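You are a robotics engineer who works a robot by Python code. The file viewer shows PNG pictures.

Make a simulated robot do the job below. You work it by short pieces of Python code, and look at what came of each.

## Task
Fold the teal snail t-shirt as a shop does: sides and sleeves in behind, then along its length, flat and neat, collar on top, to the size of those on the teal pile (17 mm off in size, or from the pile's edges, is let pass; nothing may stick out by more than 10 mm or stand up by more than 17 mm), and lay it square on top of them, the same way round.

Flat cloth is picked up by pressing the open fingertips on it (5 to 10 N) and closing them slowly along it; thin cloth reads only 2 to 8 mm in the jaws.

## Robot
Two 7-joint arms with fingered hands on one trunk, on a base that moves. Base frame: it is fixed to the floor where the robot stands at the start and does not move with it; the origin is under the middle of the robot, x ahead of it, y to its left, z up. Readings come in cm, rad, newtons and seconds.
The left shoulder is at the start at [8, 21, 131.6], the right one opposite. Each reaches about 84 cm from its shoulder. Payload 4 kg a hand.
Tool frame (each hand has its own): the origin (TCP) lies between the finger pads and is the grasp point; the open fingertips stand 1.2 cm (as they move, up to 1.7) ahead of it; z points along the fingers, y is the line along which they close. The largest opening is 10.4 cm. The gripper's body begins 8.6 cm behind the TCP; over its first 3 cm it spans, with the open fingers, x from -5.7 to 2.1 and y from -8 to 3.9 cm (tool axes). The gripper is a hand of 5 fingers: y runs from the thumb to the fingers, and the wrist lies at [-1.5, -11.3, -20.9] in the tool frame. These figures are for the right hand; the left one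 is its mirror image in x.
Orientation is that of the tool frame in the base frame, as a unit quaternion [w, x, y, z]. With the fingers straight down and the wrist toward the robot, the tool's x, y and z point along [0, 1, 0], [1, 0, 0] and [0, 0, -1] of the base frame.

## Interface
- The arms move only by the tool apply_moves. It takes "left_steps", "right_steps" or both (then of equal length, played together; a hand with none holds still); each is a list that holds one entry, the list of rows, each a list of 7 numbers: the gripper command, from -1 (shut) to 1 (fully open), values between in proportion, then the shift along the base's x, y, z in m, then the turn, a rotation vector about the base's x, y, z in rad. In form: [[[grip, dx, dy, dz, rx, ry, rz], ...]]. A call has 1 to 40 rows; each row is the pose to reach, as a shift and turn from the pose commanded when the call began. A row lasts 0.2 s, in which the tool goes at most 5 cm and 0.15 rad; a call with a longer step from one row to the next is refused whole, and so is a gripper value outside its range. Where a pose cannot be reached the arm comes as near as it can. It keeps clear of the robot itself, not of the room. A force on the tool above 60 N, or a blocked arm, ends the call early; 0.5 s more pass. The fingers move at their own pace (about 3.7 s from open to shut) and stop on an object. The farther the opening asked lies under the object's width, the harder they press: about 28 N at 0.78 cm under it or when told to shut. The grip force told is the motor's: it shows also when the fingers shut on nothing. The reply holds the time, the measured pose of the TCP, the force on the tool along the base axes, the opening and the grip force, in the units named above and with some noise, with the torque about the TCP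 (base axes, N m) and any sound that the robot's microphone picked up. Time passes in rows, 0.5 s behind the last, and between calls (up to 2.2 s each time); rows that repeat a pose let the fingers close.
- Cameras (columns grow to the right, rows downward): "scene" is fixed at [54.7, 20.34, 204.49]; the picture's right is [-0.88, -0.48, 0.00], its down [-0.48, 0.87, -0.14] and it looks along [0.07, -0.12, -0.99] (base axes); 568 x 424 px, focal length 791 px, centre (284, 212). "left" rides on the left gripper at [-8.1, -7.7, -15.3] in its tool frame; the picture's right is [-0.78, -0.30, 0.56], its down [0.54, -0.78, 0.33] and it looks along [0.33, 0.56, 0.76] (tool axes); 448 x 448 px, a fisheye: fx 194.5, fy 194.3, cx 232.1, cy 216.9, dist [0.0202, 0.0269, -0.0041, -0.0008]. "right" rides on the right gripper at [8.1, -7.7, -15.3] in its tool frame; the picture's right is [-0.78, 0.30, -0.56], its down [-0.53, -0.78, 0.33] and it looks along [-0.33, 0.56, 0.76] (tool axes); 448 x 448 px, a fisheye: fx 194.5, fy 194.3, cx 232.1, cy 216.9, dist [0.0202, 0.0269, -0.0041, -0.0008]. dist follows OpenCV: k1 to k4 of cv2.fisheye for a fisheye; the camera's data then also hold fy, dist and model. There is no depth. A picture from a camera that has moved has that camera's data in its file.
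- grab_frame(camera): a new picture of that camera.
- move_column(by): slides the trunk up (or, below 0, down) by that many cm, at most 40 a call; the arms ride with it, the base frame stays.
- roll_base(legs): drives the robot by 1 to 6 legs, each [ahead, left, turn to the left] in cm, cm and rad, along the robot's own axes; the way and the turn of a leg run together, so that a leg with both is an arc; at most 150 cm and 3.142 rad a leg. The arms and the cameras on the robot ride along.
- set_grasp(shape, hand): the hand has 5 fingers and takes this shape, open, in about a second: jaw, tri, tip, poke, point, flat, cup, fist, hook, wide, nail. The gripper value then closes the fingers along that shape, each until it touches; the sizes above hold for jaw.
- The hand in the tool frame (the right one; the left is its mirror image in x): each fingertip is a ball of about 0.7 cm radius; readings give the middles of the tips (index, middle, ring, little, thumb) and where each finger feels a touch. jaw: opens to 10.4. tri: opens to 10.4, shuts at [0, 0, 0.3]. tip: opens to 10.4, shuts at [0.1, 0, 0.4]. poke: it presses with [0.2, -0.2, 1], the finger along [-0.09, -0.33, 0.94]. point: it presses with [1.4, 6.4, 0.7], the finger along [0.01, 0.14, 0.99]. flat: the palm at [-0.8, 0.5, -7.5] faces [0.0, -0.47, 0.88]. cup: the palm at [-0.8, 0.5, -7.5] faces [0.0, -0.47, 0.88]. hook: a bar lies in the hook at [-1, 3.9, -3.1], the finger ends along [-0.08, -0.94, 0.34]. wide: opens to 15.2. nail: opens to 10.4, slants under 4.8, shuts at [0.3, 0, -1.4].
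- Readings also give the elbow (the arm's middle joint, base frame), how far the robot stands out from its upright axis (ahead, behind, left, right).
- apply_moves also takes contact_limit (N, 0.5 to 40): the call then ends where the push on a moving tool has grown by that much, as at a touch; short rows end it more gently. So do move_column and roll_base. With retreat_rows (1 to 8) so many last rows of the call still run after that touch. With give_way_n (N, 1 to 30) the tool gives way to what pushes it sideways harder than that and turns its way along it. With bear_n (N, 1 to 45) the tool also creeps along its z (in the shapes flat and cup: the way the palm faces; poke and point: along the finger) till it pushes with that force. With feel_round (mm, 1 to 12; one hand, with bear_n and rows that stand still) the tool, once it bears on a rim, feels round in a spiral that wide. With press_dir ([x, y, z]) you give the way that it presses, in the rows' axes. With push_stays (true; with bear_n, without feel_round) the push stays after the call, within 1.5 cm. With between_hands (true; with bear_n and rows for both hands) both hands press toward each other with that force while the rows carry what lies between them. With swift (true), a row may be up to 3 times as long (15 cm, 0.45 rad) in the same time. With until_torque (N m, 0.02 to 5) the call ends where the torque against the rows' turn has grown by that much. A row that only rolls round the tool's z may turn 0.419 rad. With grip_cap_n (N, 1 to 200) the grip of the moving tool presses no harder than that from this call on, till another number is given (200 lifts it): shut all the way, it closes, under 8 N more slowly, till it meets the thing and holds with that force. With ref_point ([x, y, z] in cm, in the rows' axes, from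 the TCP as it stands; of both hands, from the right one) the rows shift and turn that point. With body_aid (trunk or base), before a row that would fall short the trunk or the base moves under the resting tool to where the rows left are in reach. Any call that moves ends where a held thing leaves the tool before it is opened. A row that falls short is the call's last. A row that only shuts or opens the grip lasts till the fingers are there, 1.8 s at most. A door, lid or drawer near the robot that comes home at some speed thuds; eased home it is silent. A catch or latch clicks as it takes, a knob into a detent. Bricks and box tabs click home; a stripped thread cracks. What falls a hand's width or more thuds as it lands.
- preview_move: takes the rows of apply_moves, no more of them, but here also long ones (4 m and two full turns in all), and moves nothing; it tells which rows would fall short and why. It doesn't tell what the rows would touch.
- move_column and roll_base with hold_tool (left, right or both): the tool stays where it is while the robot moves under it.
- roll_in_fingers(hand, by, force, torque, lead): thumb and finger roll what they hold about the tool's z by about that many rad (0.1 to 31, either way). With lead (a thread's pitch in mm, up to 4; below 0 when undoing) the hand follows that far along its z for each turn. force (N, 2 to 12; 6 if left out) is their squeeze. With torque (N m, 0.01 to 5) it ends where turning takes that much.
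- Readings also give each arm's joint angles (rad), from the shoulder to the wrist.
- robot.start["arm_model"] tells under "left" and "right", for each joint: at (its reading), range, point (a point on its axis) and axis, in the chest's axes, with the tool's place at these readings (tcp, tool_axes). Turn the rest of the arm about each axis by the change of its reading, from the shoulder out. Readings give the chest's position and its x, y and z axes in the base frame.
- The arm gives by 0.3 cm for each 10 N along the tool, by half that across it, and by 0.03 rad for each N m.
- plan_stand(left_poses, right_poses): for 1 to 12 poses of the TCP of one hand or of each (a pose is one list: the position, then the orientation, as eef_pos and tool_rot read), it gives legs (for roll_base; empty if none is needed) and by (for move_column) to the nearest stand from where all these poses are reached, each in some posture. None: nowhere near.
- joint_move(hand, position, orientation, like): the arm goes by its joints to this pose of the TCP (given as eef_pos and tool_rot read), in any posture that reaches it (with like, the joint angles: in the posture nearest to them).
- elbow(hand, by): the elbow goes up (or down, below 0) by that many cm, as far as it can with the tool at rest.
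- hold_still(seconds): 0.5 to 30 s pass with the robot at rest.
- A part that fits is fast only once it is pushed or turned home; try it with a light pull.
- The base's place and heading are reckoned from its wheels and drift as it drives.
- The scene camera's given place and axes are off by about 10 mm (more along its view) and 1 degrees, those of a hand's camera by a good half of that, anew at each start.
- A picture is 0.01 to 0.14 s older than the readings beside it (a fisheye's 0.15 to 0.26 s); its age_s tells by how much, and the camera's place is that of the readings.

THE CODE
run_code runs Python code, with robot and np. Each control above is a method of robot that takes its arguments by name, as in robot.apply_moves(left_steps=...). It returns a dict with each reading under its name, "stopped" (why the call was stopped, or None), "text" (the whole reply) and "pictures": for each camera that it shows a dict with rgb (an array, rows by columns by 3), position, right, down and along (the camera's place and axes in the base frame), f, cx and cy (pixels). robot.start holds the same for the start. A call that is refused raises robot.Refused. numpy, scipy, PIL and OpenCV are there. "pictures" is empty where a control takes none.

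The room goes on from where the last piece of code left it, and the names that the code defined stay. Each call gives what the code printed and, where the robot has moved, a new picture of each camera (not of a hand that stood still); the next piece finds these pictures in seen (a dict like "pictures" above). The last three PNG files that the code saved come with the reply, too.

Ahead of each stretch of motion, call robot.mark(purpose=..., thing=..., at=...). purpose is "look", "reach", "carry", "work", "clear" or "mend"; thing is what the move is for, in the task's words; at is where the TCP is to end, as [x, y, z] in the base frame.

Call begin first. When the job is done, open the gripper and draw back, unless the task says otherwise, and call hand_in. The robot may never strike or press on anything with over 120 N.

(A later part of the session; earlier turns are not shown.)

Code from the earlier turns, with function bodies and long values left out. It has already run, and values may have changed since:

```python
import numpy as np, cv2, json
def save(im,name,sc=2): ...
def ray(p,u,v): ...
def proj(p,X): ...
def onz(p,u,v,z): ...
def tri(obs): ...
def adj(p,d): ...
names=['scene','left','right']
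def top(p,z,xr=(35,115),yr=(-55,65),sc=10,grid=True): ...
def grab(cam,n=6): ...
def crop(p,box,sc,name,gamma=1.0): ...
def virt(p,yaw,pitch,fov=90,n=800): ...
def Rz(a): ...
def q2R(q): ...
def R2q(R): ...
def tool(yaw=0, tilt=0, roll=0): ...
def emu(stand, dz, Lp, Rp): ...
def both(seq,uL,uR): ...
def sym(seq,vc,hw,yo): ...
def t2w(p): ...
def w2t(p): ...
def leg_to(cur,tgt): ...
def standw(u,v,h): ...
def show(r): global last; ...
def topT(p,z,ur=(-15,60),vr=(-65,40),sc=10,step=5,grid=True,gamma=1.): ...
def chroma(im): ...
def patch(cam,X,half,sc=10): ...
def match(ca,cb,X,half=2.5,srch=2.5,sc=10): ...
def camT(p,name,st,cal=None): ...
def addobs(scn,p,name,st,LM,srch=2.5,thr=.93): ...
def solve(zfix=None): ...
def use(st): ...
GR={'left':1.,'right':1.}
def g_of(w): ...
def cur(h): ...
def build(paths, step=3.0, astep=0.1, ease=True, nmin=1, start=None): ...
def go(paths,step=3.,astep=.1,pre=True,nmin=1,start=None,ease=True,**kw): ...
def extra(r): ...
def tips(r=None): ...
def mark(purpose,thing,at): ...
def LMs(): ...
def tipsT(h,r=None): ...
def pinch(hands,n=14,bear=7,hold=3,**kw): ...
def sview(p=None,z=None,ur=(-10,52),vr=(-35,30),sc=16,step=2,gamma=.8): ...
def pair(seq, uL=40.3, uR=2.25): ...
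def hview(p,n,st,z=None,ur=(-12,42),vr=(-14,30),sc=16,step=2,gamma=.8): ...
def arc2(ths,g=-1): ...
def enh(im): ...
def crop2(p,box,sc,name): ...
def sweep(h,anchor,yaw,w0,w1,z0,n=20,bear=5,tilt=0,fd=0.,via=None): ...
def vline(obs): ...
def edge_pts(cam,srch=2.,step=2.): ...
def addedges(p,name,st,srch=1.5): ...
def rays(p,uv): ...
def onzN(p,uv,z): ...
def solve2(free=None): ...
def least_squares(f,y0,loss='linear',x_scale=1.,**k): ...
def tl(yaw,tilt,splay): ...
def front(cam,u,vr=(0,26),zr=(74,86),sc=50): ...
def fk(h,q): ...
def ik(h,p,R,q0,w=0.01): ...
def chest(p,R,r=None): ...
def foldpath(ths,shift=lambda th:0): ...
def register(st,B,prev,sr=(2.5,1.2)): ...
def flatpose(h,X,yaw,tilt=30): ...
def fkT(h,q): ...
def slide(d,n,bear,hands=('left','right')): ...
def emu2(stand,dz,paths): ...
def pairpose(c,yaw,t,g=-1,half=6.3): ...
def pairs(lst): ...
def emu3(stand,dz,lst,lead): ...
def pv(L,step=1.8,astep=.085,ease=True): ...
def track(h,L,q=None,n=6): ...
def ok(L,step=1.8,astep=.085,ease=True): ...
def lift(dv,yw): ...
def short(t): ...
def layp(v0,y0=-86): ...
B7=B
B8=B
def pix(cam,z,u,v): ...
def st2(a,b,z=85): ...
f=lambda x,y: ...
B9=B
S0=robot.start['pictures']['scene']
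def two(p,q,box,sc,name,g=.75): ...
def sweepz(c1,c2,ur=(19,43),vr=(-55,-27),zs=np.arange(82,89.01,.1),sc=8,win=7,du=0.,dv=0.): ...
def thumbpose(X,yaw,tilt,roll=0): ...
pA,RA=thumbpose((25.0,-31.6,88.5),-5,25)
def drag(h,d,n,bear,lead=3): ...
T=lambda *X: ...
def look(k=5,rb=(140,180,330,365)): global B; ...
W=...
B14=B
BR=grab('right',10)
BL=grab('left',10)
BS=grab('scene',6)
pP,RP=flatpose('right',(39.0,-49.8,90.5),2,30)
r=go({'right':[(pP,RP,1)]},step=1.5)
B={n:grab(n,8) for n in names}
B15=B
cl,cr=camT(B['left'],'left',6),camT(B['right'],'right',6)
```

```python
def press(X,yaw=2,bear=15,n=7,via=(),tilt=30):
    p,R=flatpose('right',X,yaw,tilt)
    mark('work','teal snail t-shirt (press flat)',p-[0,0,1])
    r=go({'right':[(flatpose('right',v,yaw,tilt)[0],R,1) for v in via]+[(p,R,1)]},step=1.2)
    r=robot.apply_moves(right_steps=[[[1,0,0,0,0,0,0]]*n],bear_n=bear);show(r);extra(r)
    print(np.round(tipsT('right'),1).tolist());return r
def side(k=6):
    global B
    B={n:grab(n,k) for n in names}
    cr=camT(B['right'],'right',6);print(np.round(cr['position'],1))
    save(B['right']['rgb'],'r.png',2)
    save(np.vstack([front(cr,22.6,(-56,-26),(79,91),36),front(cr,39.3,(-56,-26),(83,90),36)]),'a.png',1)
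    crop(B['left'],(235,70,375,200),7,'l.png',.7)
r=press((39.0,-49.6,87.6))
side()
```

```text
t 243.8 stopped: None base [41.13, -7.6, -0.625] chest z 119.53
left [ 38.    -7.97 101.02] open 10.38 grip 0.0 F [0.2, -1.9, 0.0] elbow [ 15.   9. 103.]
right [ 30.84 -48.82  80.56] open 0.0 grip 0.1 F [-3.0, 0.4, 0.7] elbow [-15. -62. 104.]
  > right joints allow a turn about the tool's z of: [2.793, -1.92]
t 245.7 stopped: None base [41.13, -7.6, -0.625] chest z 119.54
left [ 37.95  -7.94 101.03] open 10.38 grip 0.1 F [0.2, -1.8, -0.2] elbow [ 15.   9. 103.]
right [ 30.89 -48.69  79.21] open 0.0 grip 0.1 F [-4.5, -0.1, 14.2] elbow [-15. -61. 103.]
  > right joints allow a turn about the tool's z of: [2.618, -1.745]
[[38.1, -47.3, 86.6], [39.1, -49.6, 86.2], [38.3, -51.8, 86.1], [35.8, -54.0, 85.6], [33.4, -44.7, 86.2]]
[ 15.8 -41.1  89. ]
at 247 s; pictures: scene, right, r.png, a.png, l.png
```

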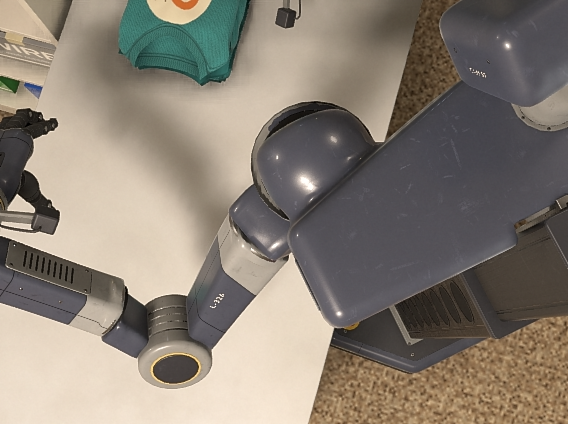

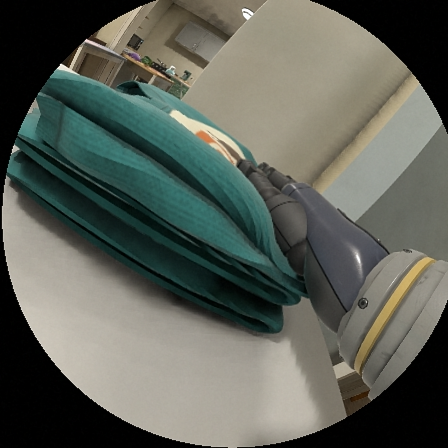

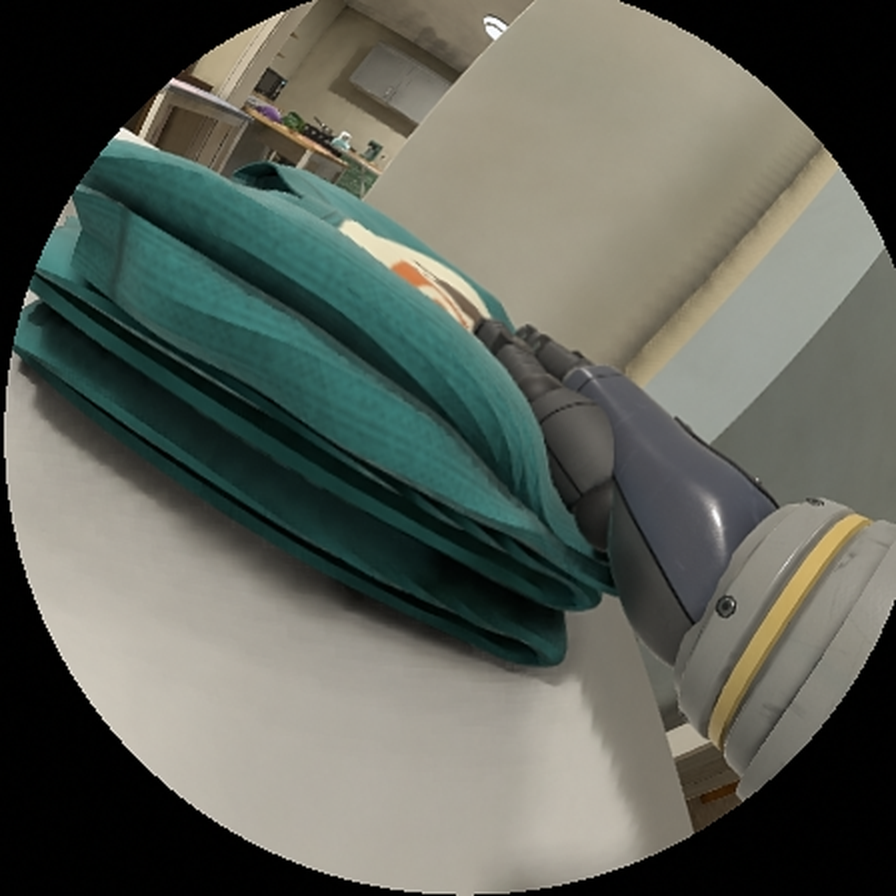

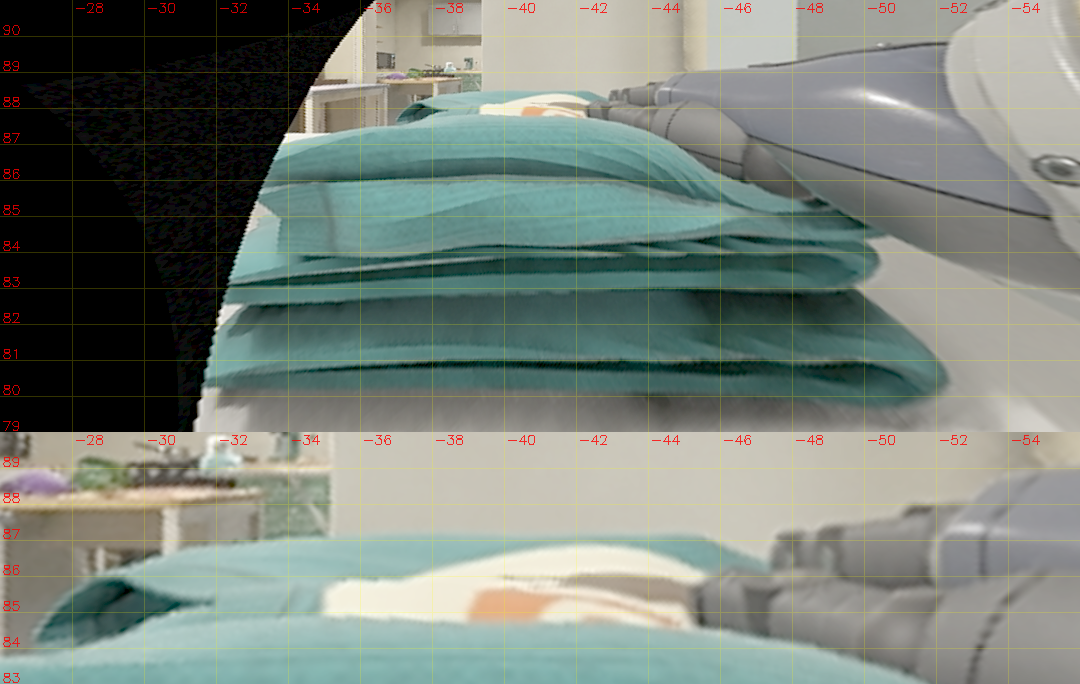

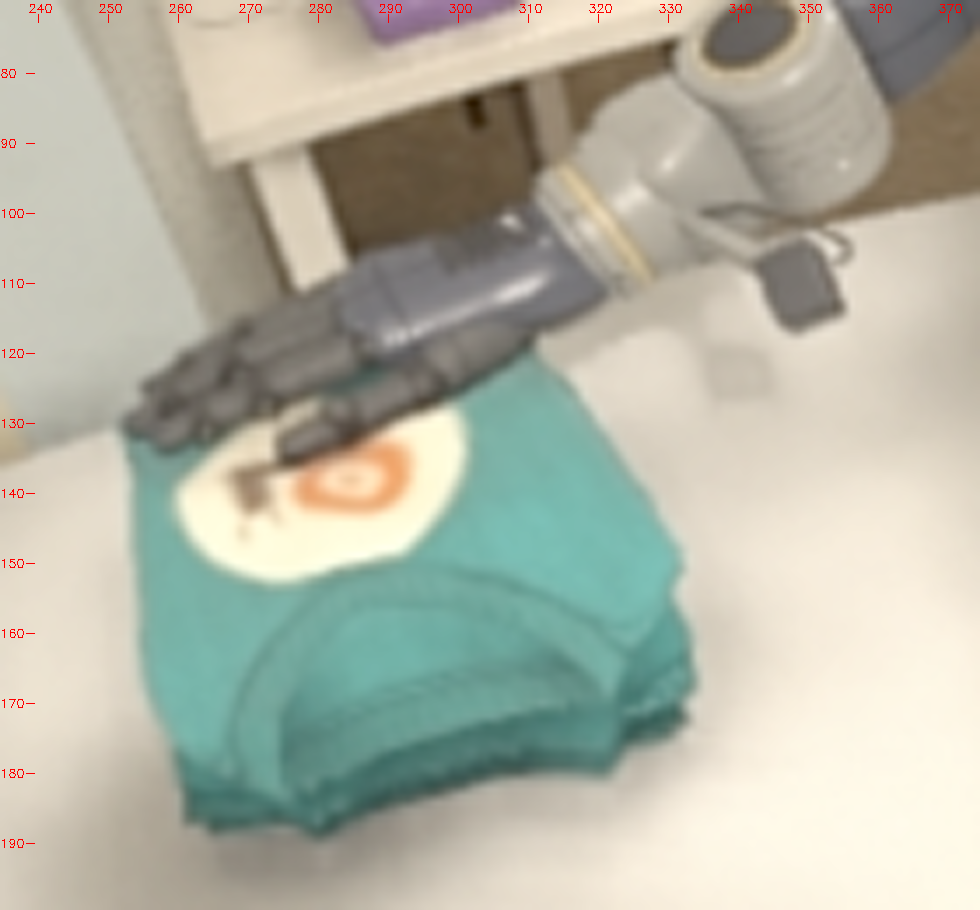

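```python
r=press((38.6,-41.2,87.8),via=[(39.0,-49.3,88.6),(38.8,-45.3,90.2),(38.6,-41.5,89.6)],bear=18,n=8)
side()
```

```text
t 250.0 stopped: None base [41.13, -7.6, -0.625] chest z 119.62
left [ 38.01  -7.97 101.02] open 10.38 grip 0.0 F [0.4, -1.7, 1.2] elbow [ 15.   9. 103.]
right [ 30.44 -40.45  80.16] open 0.0 grip 0.1 F [-1.9, 0.3, 1.7] elbow [-12. -60. 104.]
  > right joints allow a turn about the tool's z of: [2.793, -2.618]
t 252.2 stopped: None base [41.13, -7.6, -0.625] chest z 119.63
left [ 37.92  -7.93 101.05] open 10.38 grip 0.0 F [0.4, -1.8, 1.2] elbow [ 15.   9. 103.]
right [ 30.4  -40.32  79.21] open 0.0 grip 0.0 F [-5.3, -0.5, 16.7] elbow [-12. -59. 103.]
  > right joints allow a turn about the tool's z of: [2.793, -2.269]
[[37.6, -38.9, 86.5], [38.6, -41.1, 86.2], [37.8, -43.4, 86.0], [35.4, -45.7, 86.4], [32.9, -36.1, 86.1]]
[ 15.3 -32.6  89. ]
at 253 s; pictures: scene, right, r.png, a.png, l.png
```

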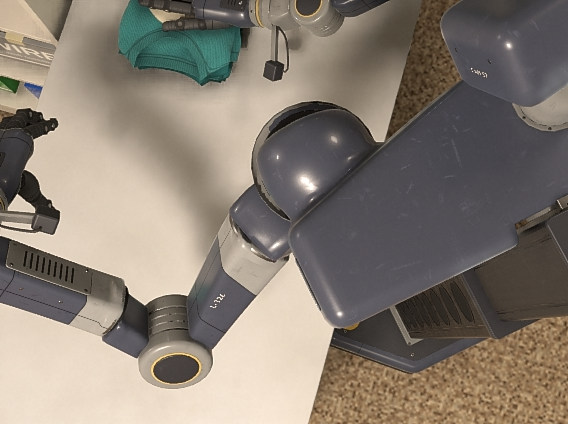

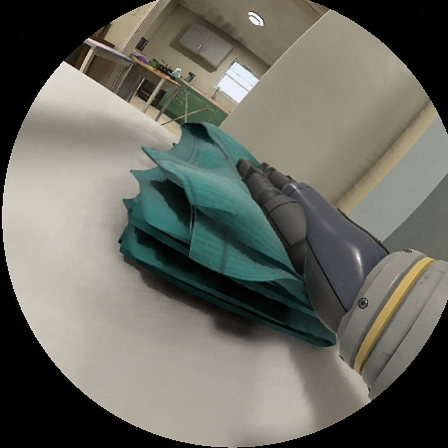

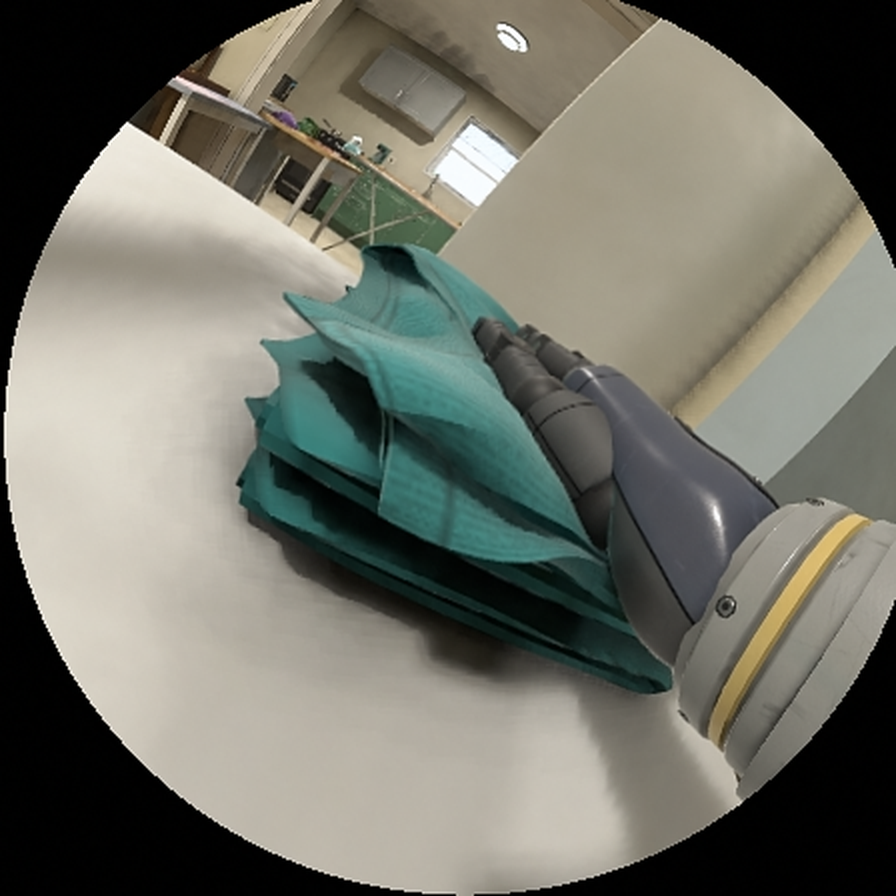

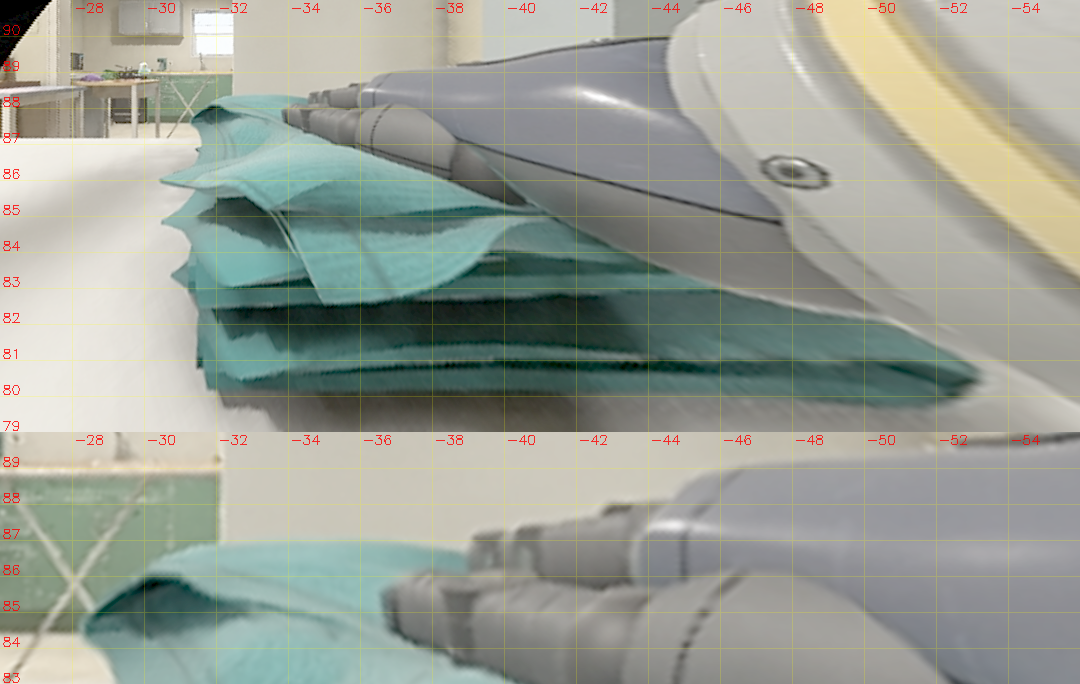

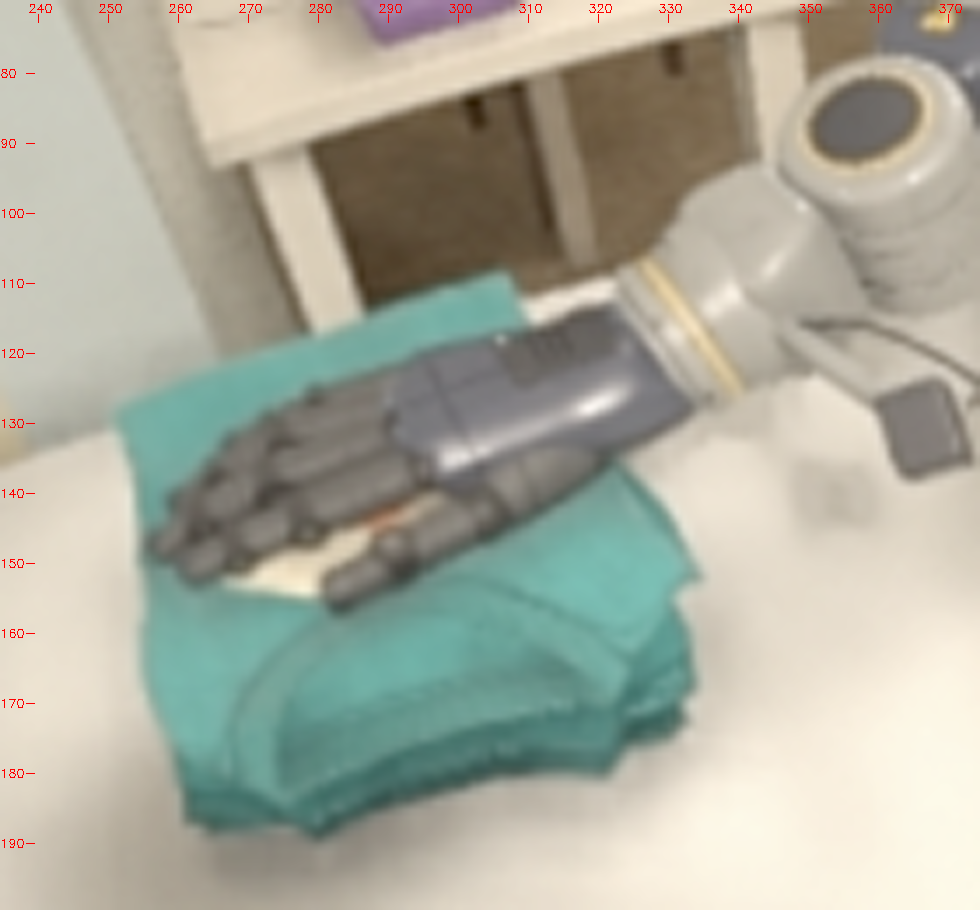

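```python
B16=B
a=sview(S0,83.6,(17,44),(-46,-26),30);b=sview(B['scene'],85,(17,44),(-46,-26),30);c=sview(B14['scene'],85,(17,44),(-46,-26),30)
save(np.hstack([a,c,b]),'a.png',.9)
a=hview(B['left'],'left',6,86,(17,44),(-58,-26),22);b=hview(B14['left'],'left',6,86,(17,44),(-58,-26),22)
save(np.hstack([b,a]),'b.png',1)
```

```text
at 253 s; pictures: a.png, b.png
```

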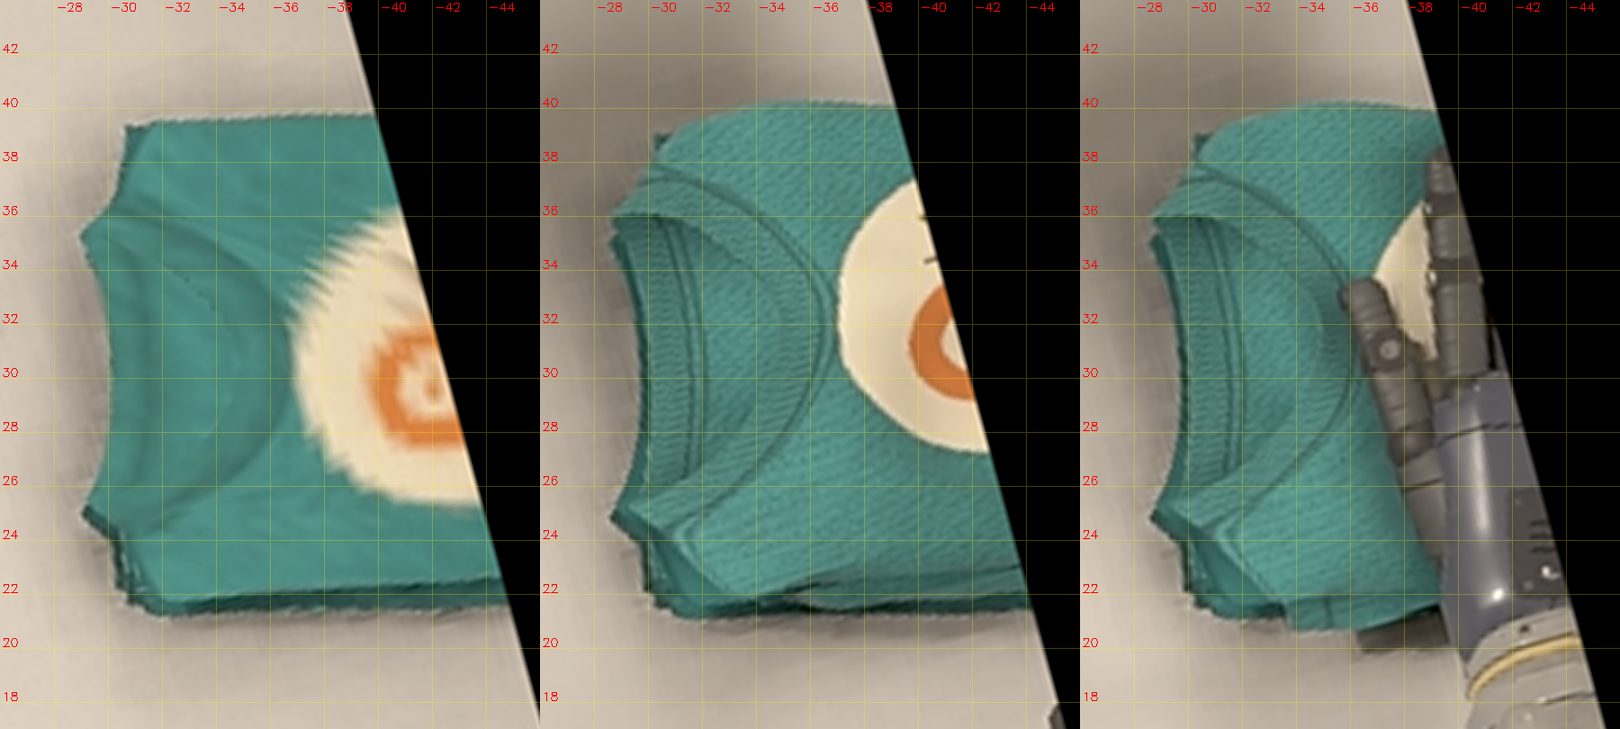

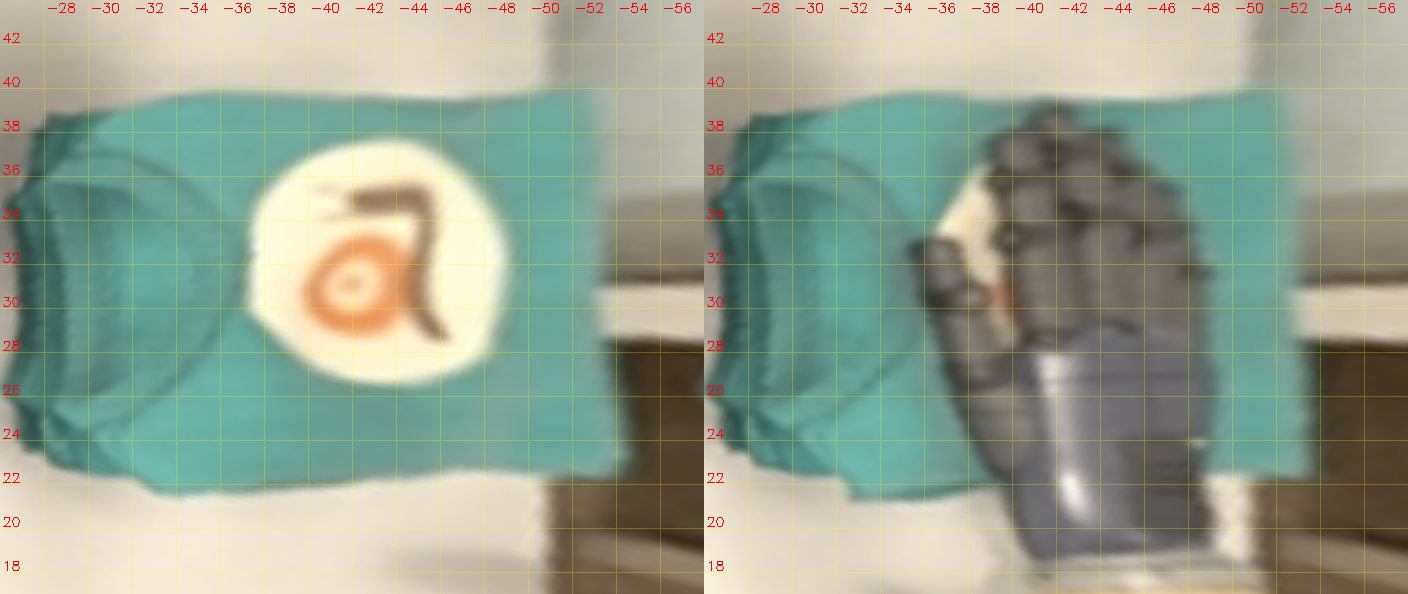

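```python
mark('work','teal snail t-shirt (centre it on the pile)',cur('right')[0]+[0,.7,0])
r=drag('right',(0,.75),5,10,lead=1)
print(np.round(tipsT('right'),1).tolist())
B={n:grab(n,6) for n in names};B17=B
b=sview(B['scene'],85,(17,44),(-46,-26),30);c=sview(B16['scene'],85,(17,44),(-46,-26),30)
save(np.hstack([c,b]),'a.png',1.1)
a=hview(B['left'],'left',6,86,(17,44),(-58,-26),22);b=hview(B16['left'],'left',6,86,(17,44),(-58,-26),22)
save(np.hstack([b,a]),'b.png',1)
save(np.vstack([front(camT(X['right'],'right',6),22,(-44,-26),(79,89),50) for X in(B16,B17)]),'c.png',1)
```

```text
t 254.2 stopped: None base [41.14, -7.61, -0.625] chest z 119.63
left [ 37.98  -7.99 101.05] open 10.38 grip 0.1 F [0.5, -1.2, 0.8] elbow [ 15.   9. 103.]
right [ 30.54 -40.01  79.31] open 0.0 grip 0.0 F [-1.6, -5.6, 10.7] elbow [-12. -59. 103.]
  > right joints allow a turn about the tool's z of: [2.793, -2.443]
[[37.7, -38.6, 86.6], [38.7, -40.8, 86.3], [37.9, -43.1, 86.1], [35.6, -45.4, 86.2], [33.0, -36.0, 86.2]]
at 254 s; pictures: scene, right, a.png, b.png, c.png
```

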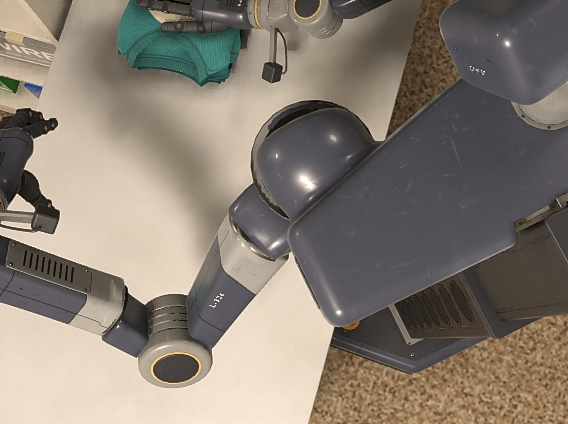

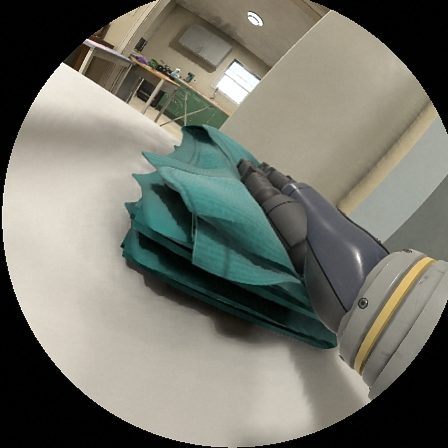

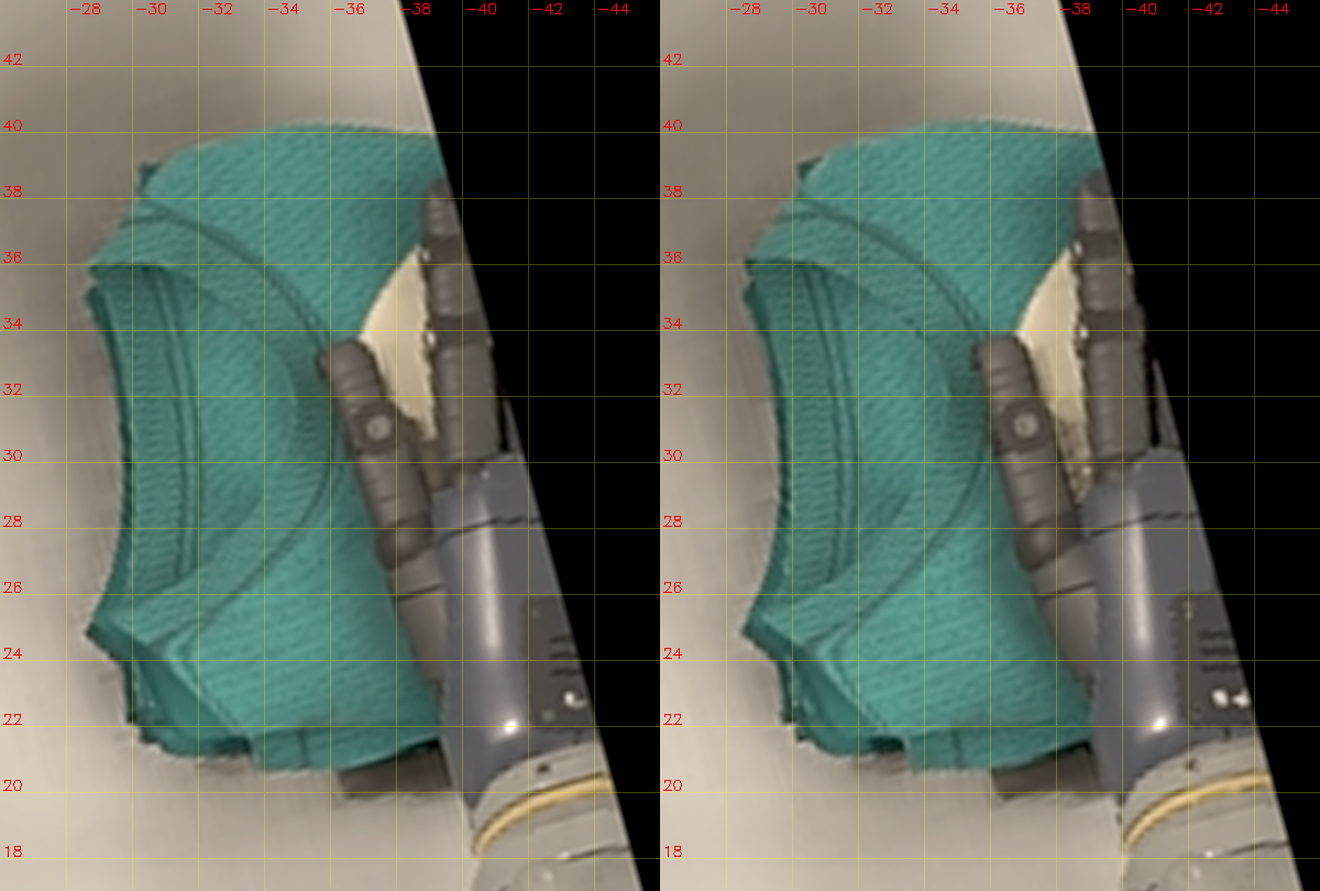

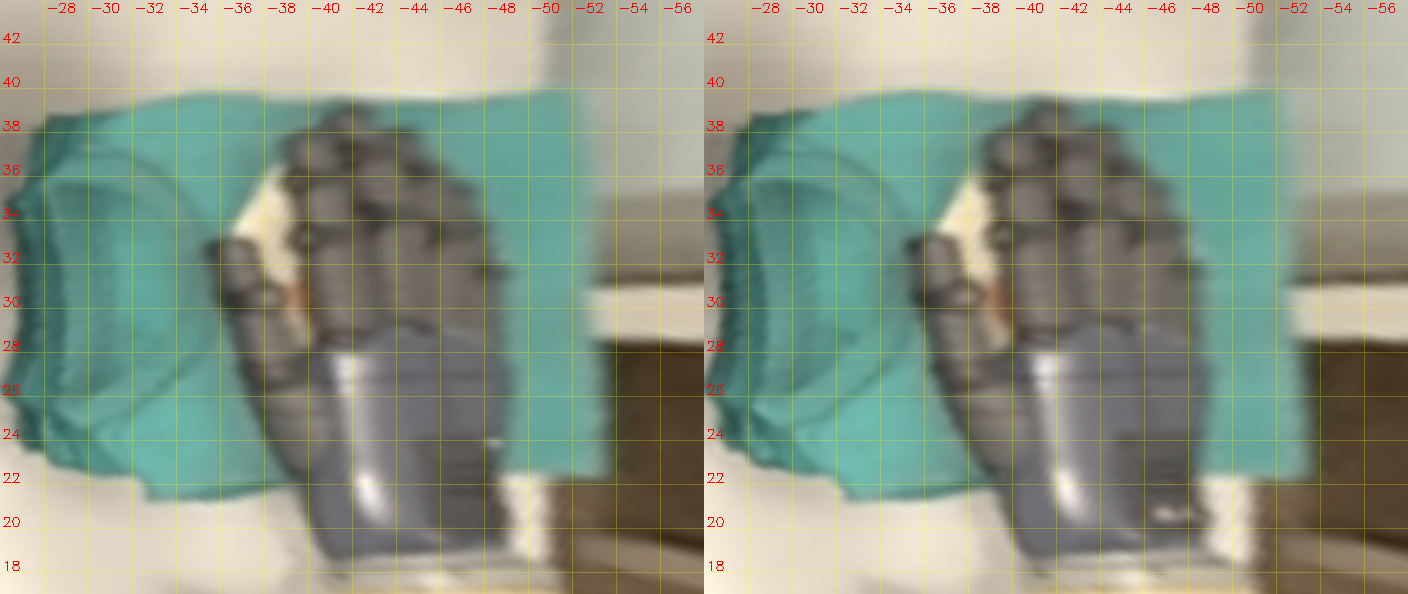

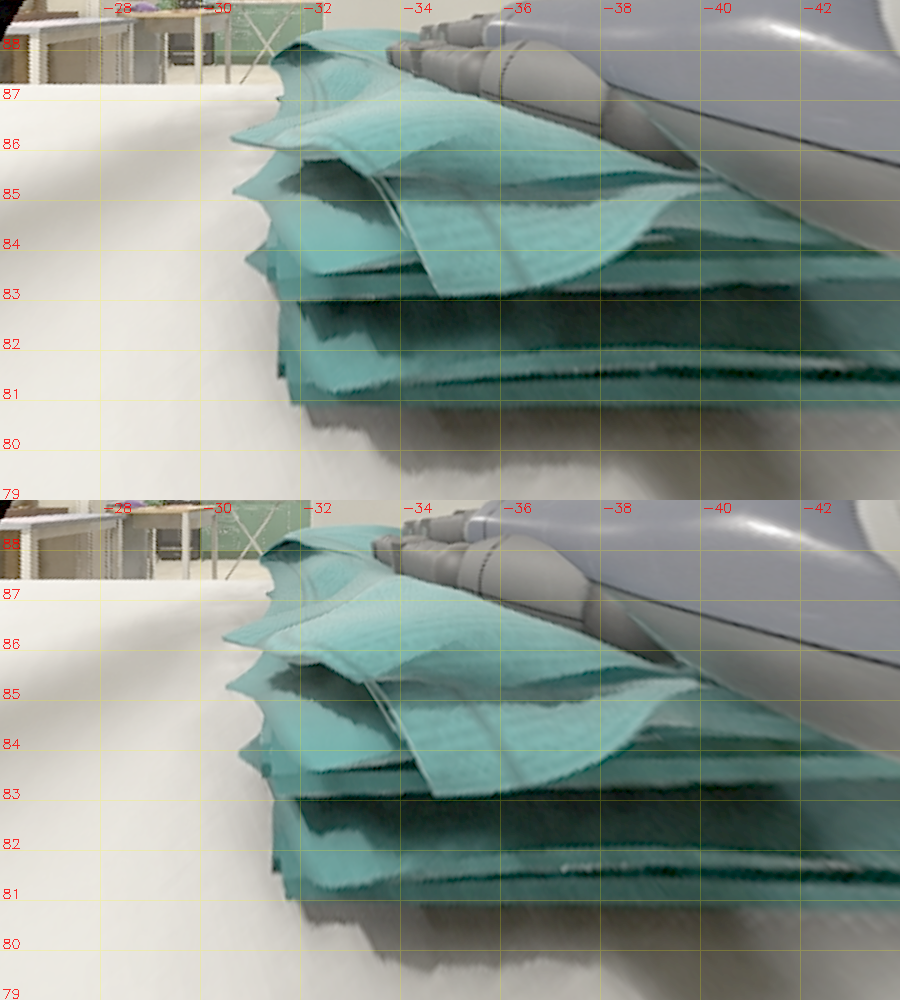

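```python
mark('work','teal snail t-shirt (centre it on the pile)',cur('right')[0]+[0,.6,0])
r=drag('right',(0,.7),5,9,lead=0)
print(np.round(tipsT('right'),1).tolist())
B={n:grab(n,6) for n in names};B18=B
b=sview(B['scene'],85,(17,44),(-46,-26),30);c=sview(B16['scene'],85,(17,44),(-46,-26),30)
save(np.hstack([c,b]),'a.png',1.1)
a=hview(B['left'],'left',6,86,(17,44),(-58,-26),22);b=hview(B16['left'],'left',6,86,(17,44),(-58,-26),22)
save(np.hstack([b,a]),'b.png',1)
```

```text
t 255.9 stopped: None base [41.13, -7.6, -0.625] chest z 119.62
left [ 37.96  -7.97 101.05] open 10.38 grip 0.0 F [0.6, -1.2, -0.4] elbow [ 15.   9. 103.]
right [ 30.53 -39.23  79.35] open 0.0 grip 0.2 F [-2.3, -4.8, 7.6] elbow [-12. -59. 103.]
  > right joints allow a turn about the tool's z of: [2.793, -2.443]
[[37.7, -37.8, 86.7], [38.7, -40.1, 86.3], [37.9, -42.3, 86.2], [35.5, -44.6, 86.2], [33.0, -35.6, 86.3]]
at 257 s; pictures: scene, right, a.png, b.png
```

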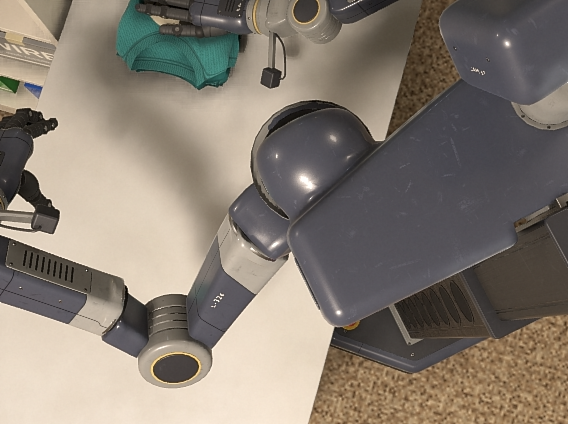

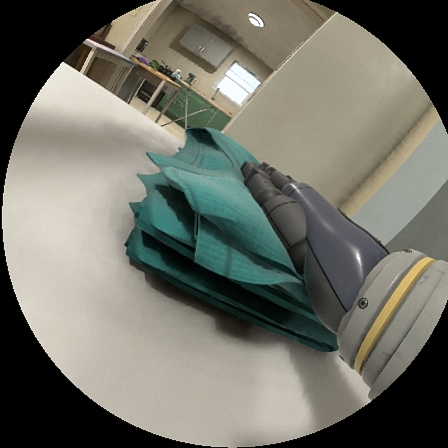

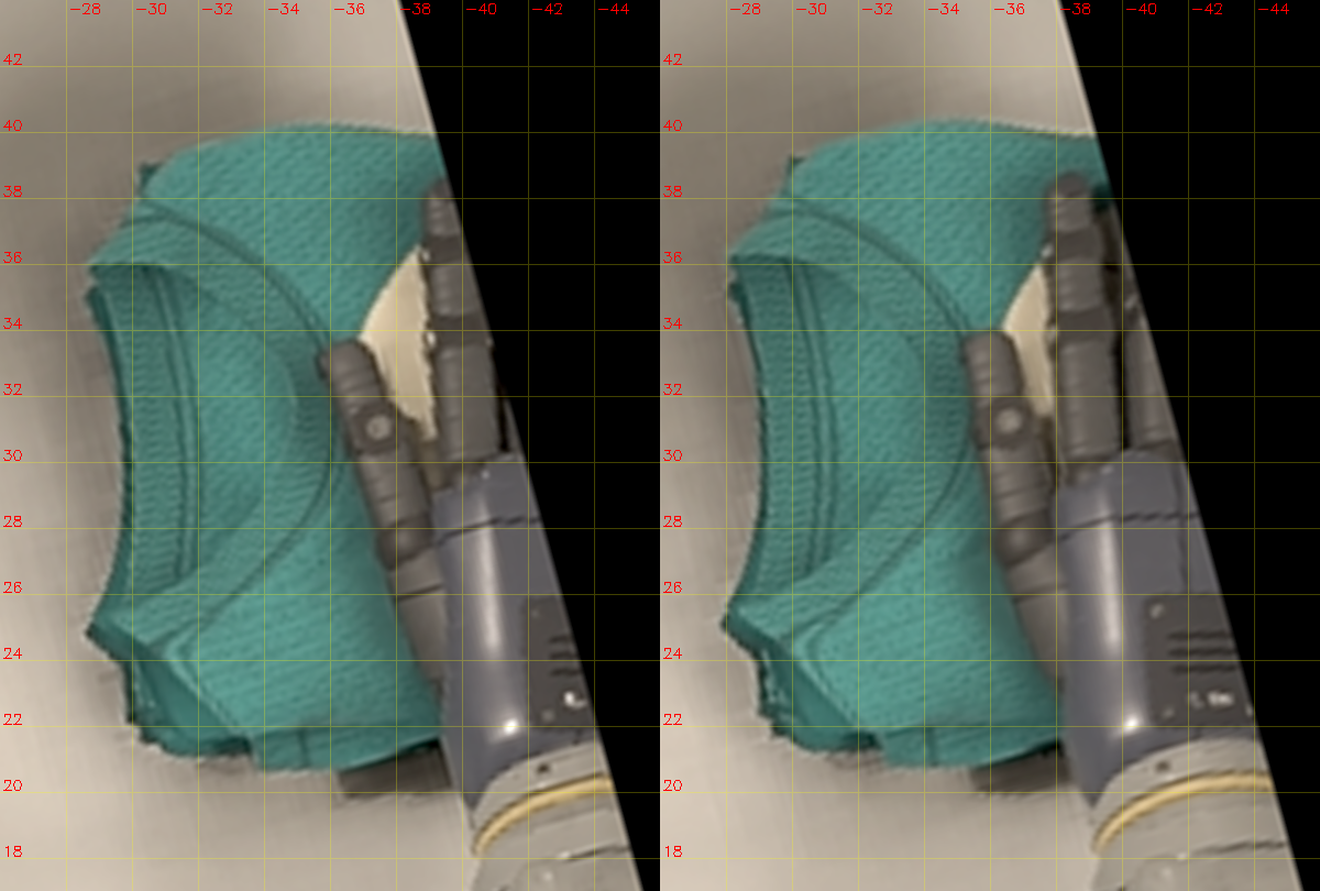

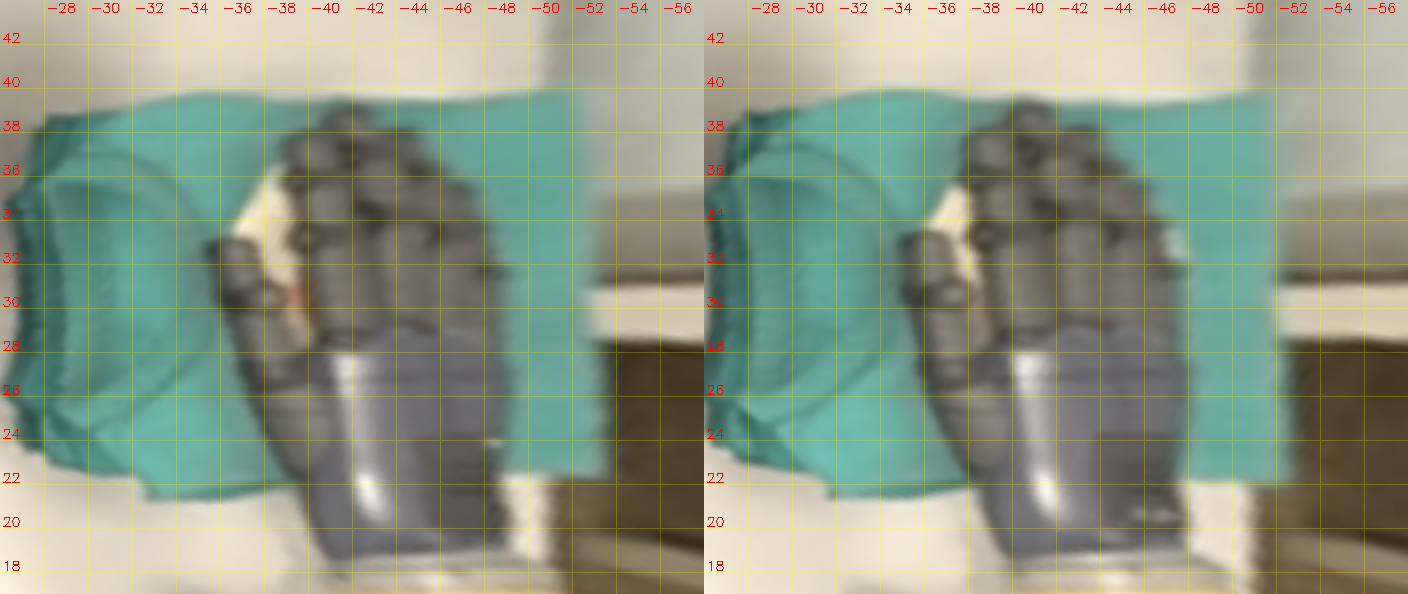

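```python
p0,R0=cur('right')
p,R=flatpose('right',(37.0,-43.5,91.5),2,30)
mark('clear','teal snail t-shirt',p)
r=go({'right':[(p0+[0,-.3,1.2],R,1),(p0+[-.3,-1.2,3.6],R,1),(p,R,1)]},step=.9)
side(8);B19=B
save(np.hstack([sview(B14['scene'],85,(17,44),(-46,-26),30),sview(B['scene'],85,(17,44),(-46,-26),30)]),'b.png',1)
save(B['right']['rgb'],'r.png',2)
cr=camT(B['right'],'right',6)
save(np.vstack([front(cr,22.6,(-56,-26),(79,91),36),front(cr,39.3,(-56,-26),(83,90),36)]),'a.png',1)
```

```text
t 259.2 stopped: None base [41.13, -7.61, -0.625] chest z 119.53
left [ 38.    -7.98 101.04] open 10.38 grip 0.0 F [0.2, -1.9, 1.0] elbow [ 15.   9. 103.]
right [ 28.73 -42.49  84.05] open 0.0 grip 0.0 F [-1.9, 0.6, 0.6] elbow [-14. -63. 106.]
  > right joints allow a turn about the tool's z of: [2.793, -5.585]
[ 13.5 -34.7  93.6]
at 259 s; pictures: scene, right, b.png, r.png, a.png
```

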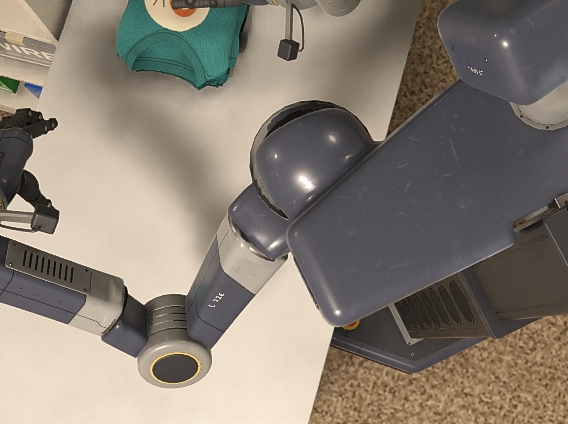

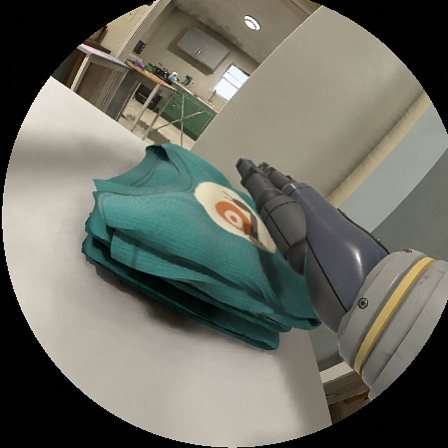

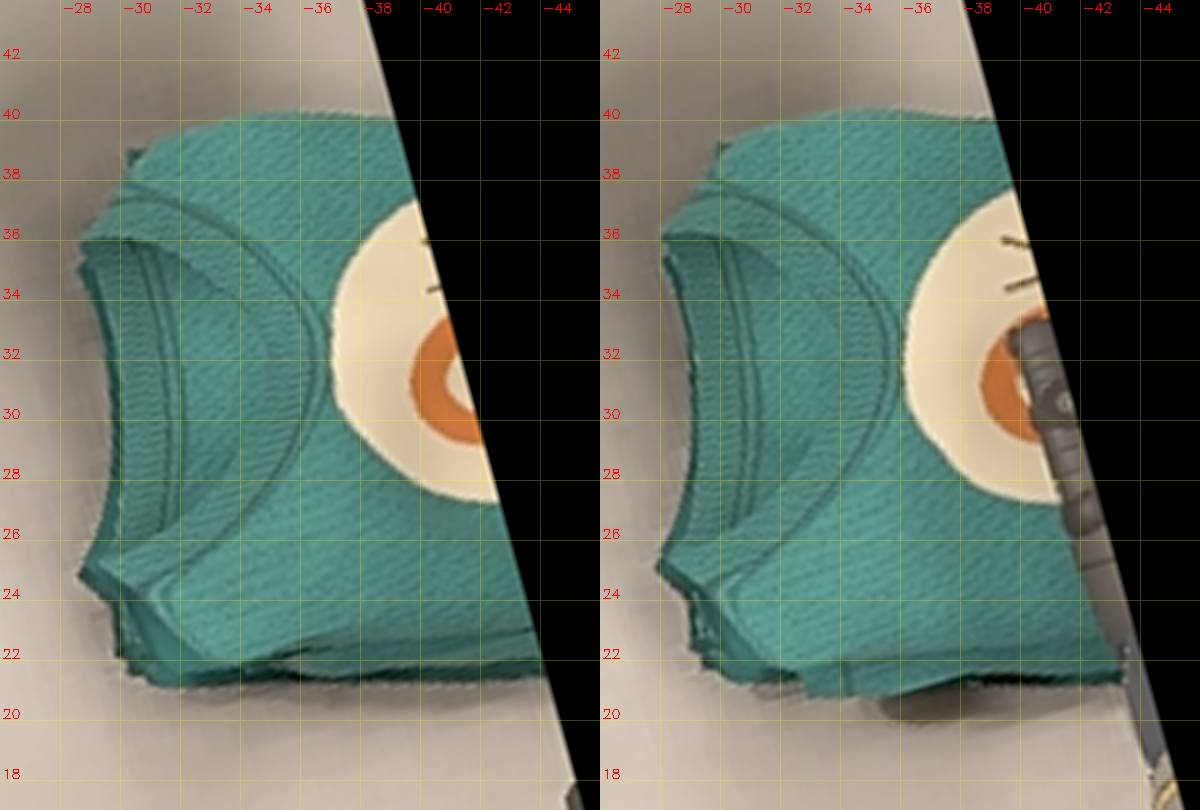

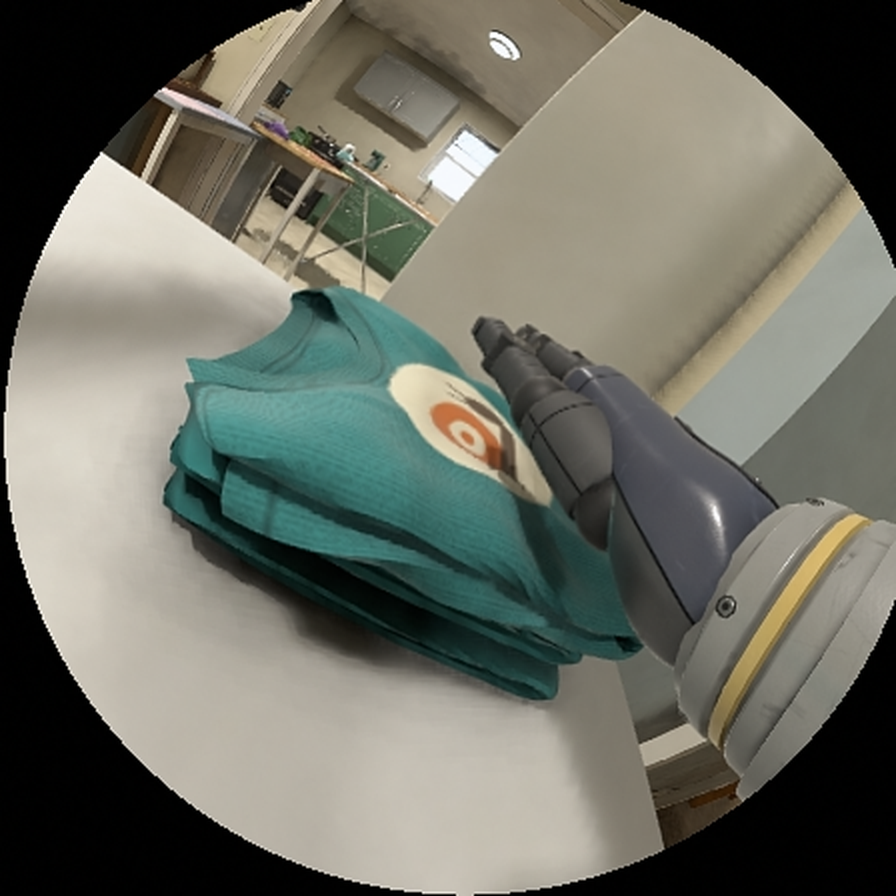

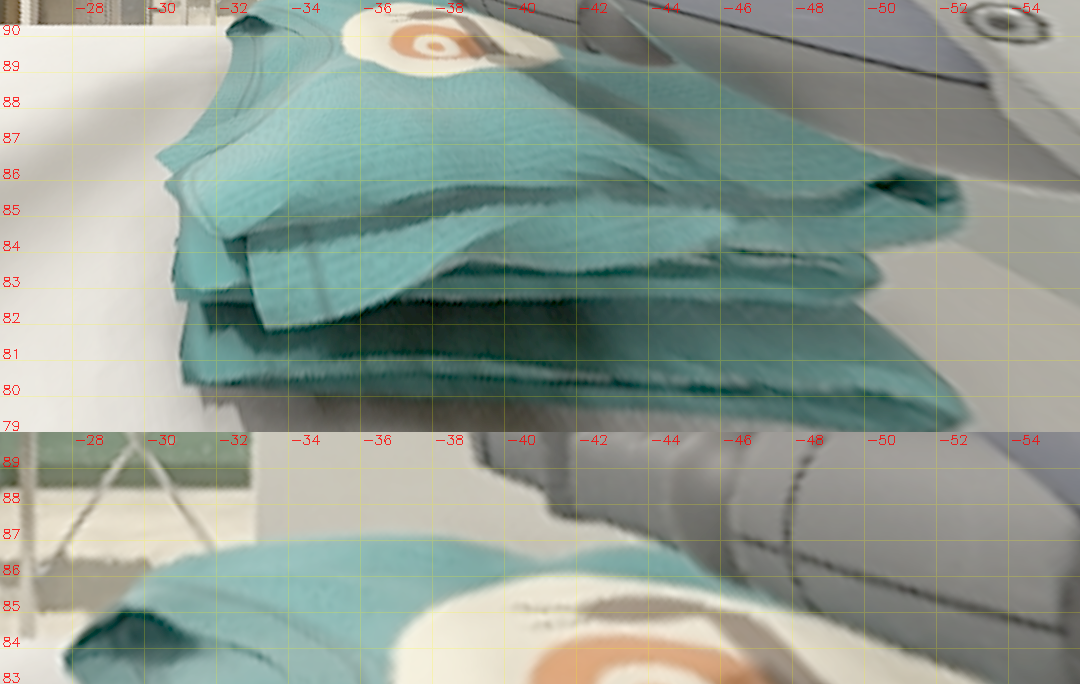

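```python
ur,vr=(19,43),(-56,-46)
ims=[hview(B7['left'],'left',6,83.7,ur,vr,32,1,.6),hview(B7['right'],'right',6,83.7,ur,vr,32,1,.6),hview(B8['right'],'right',6,83.7,ur,vr,32,1,.6),hview(B9['left'],'left',6,85.7,ur,vr,32,1,.6),hview(B9['right'],'right',6,85.7,ur,vr,32,1,.6)]
save(np.hstack(ims),'a.png',1)
for X in(B7,B8,B9): print([np.round(camT(X[n],n,6)['position'],1) for n in('left','right')])
crop(B19['right'],(230,280,340,360),9,'r.png',.55)
crop(B15['right'],(200,285,310,365),9,'r2.png',.55)
```

```text
[array([ 32.2, -45.3, 107.8]), array([ 25.4, -45.7, 109.2])]
[array([ 32.5, -51.7, 104.7]), array([ 25.6, -52.3, 106.1])]
[array([ 32.4, -50.7, 112.2]), array([ 25.5, -51.1, 113.6])]
at 259 s; pictures: a.png, r.png, r2.png
```

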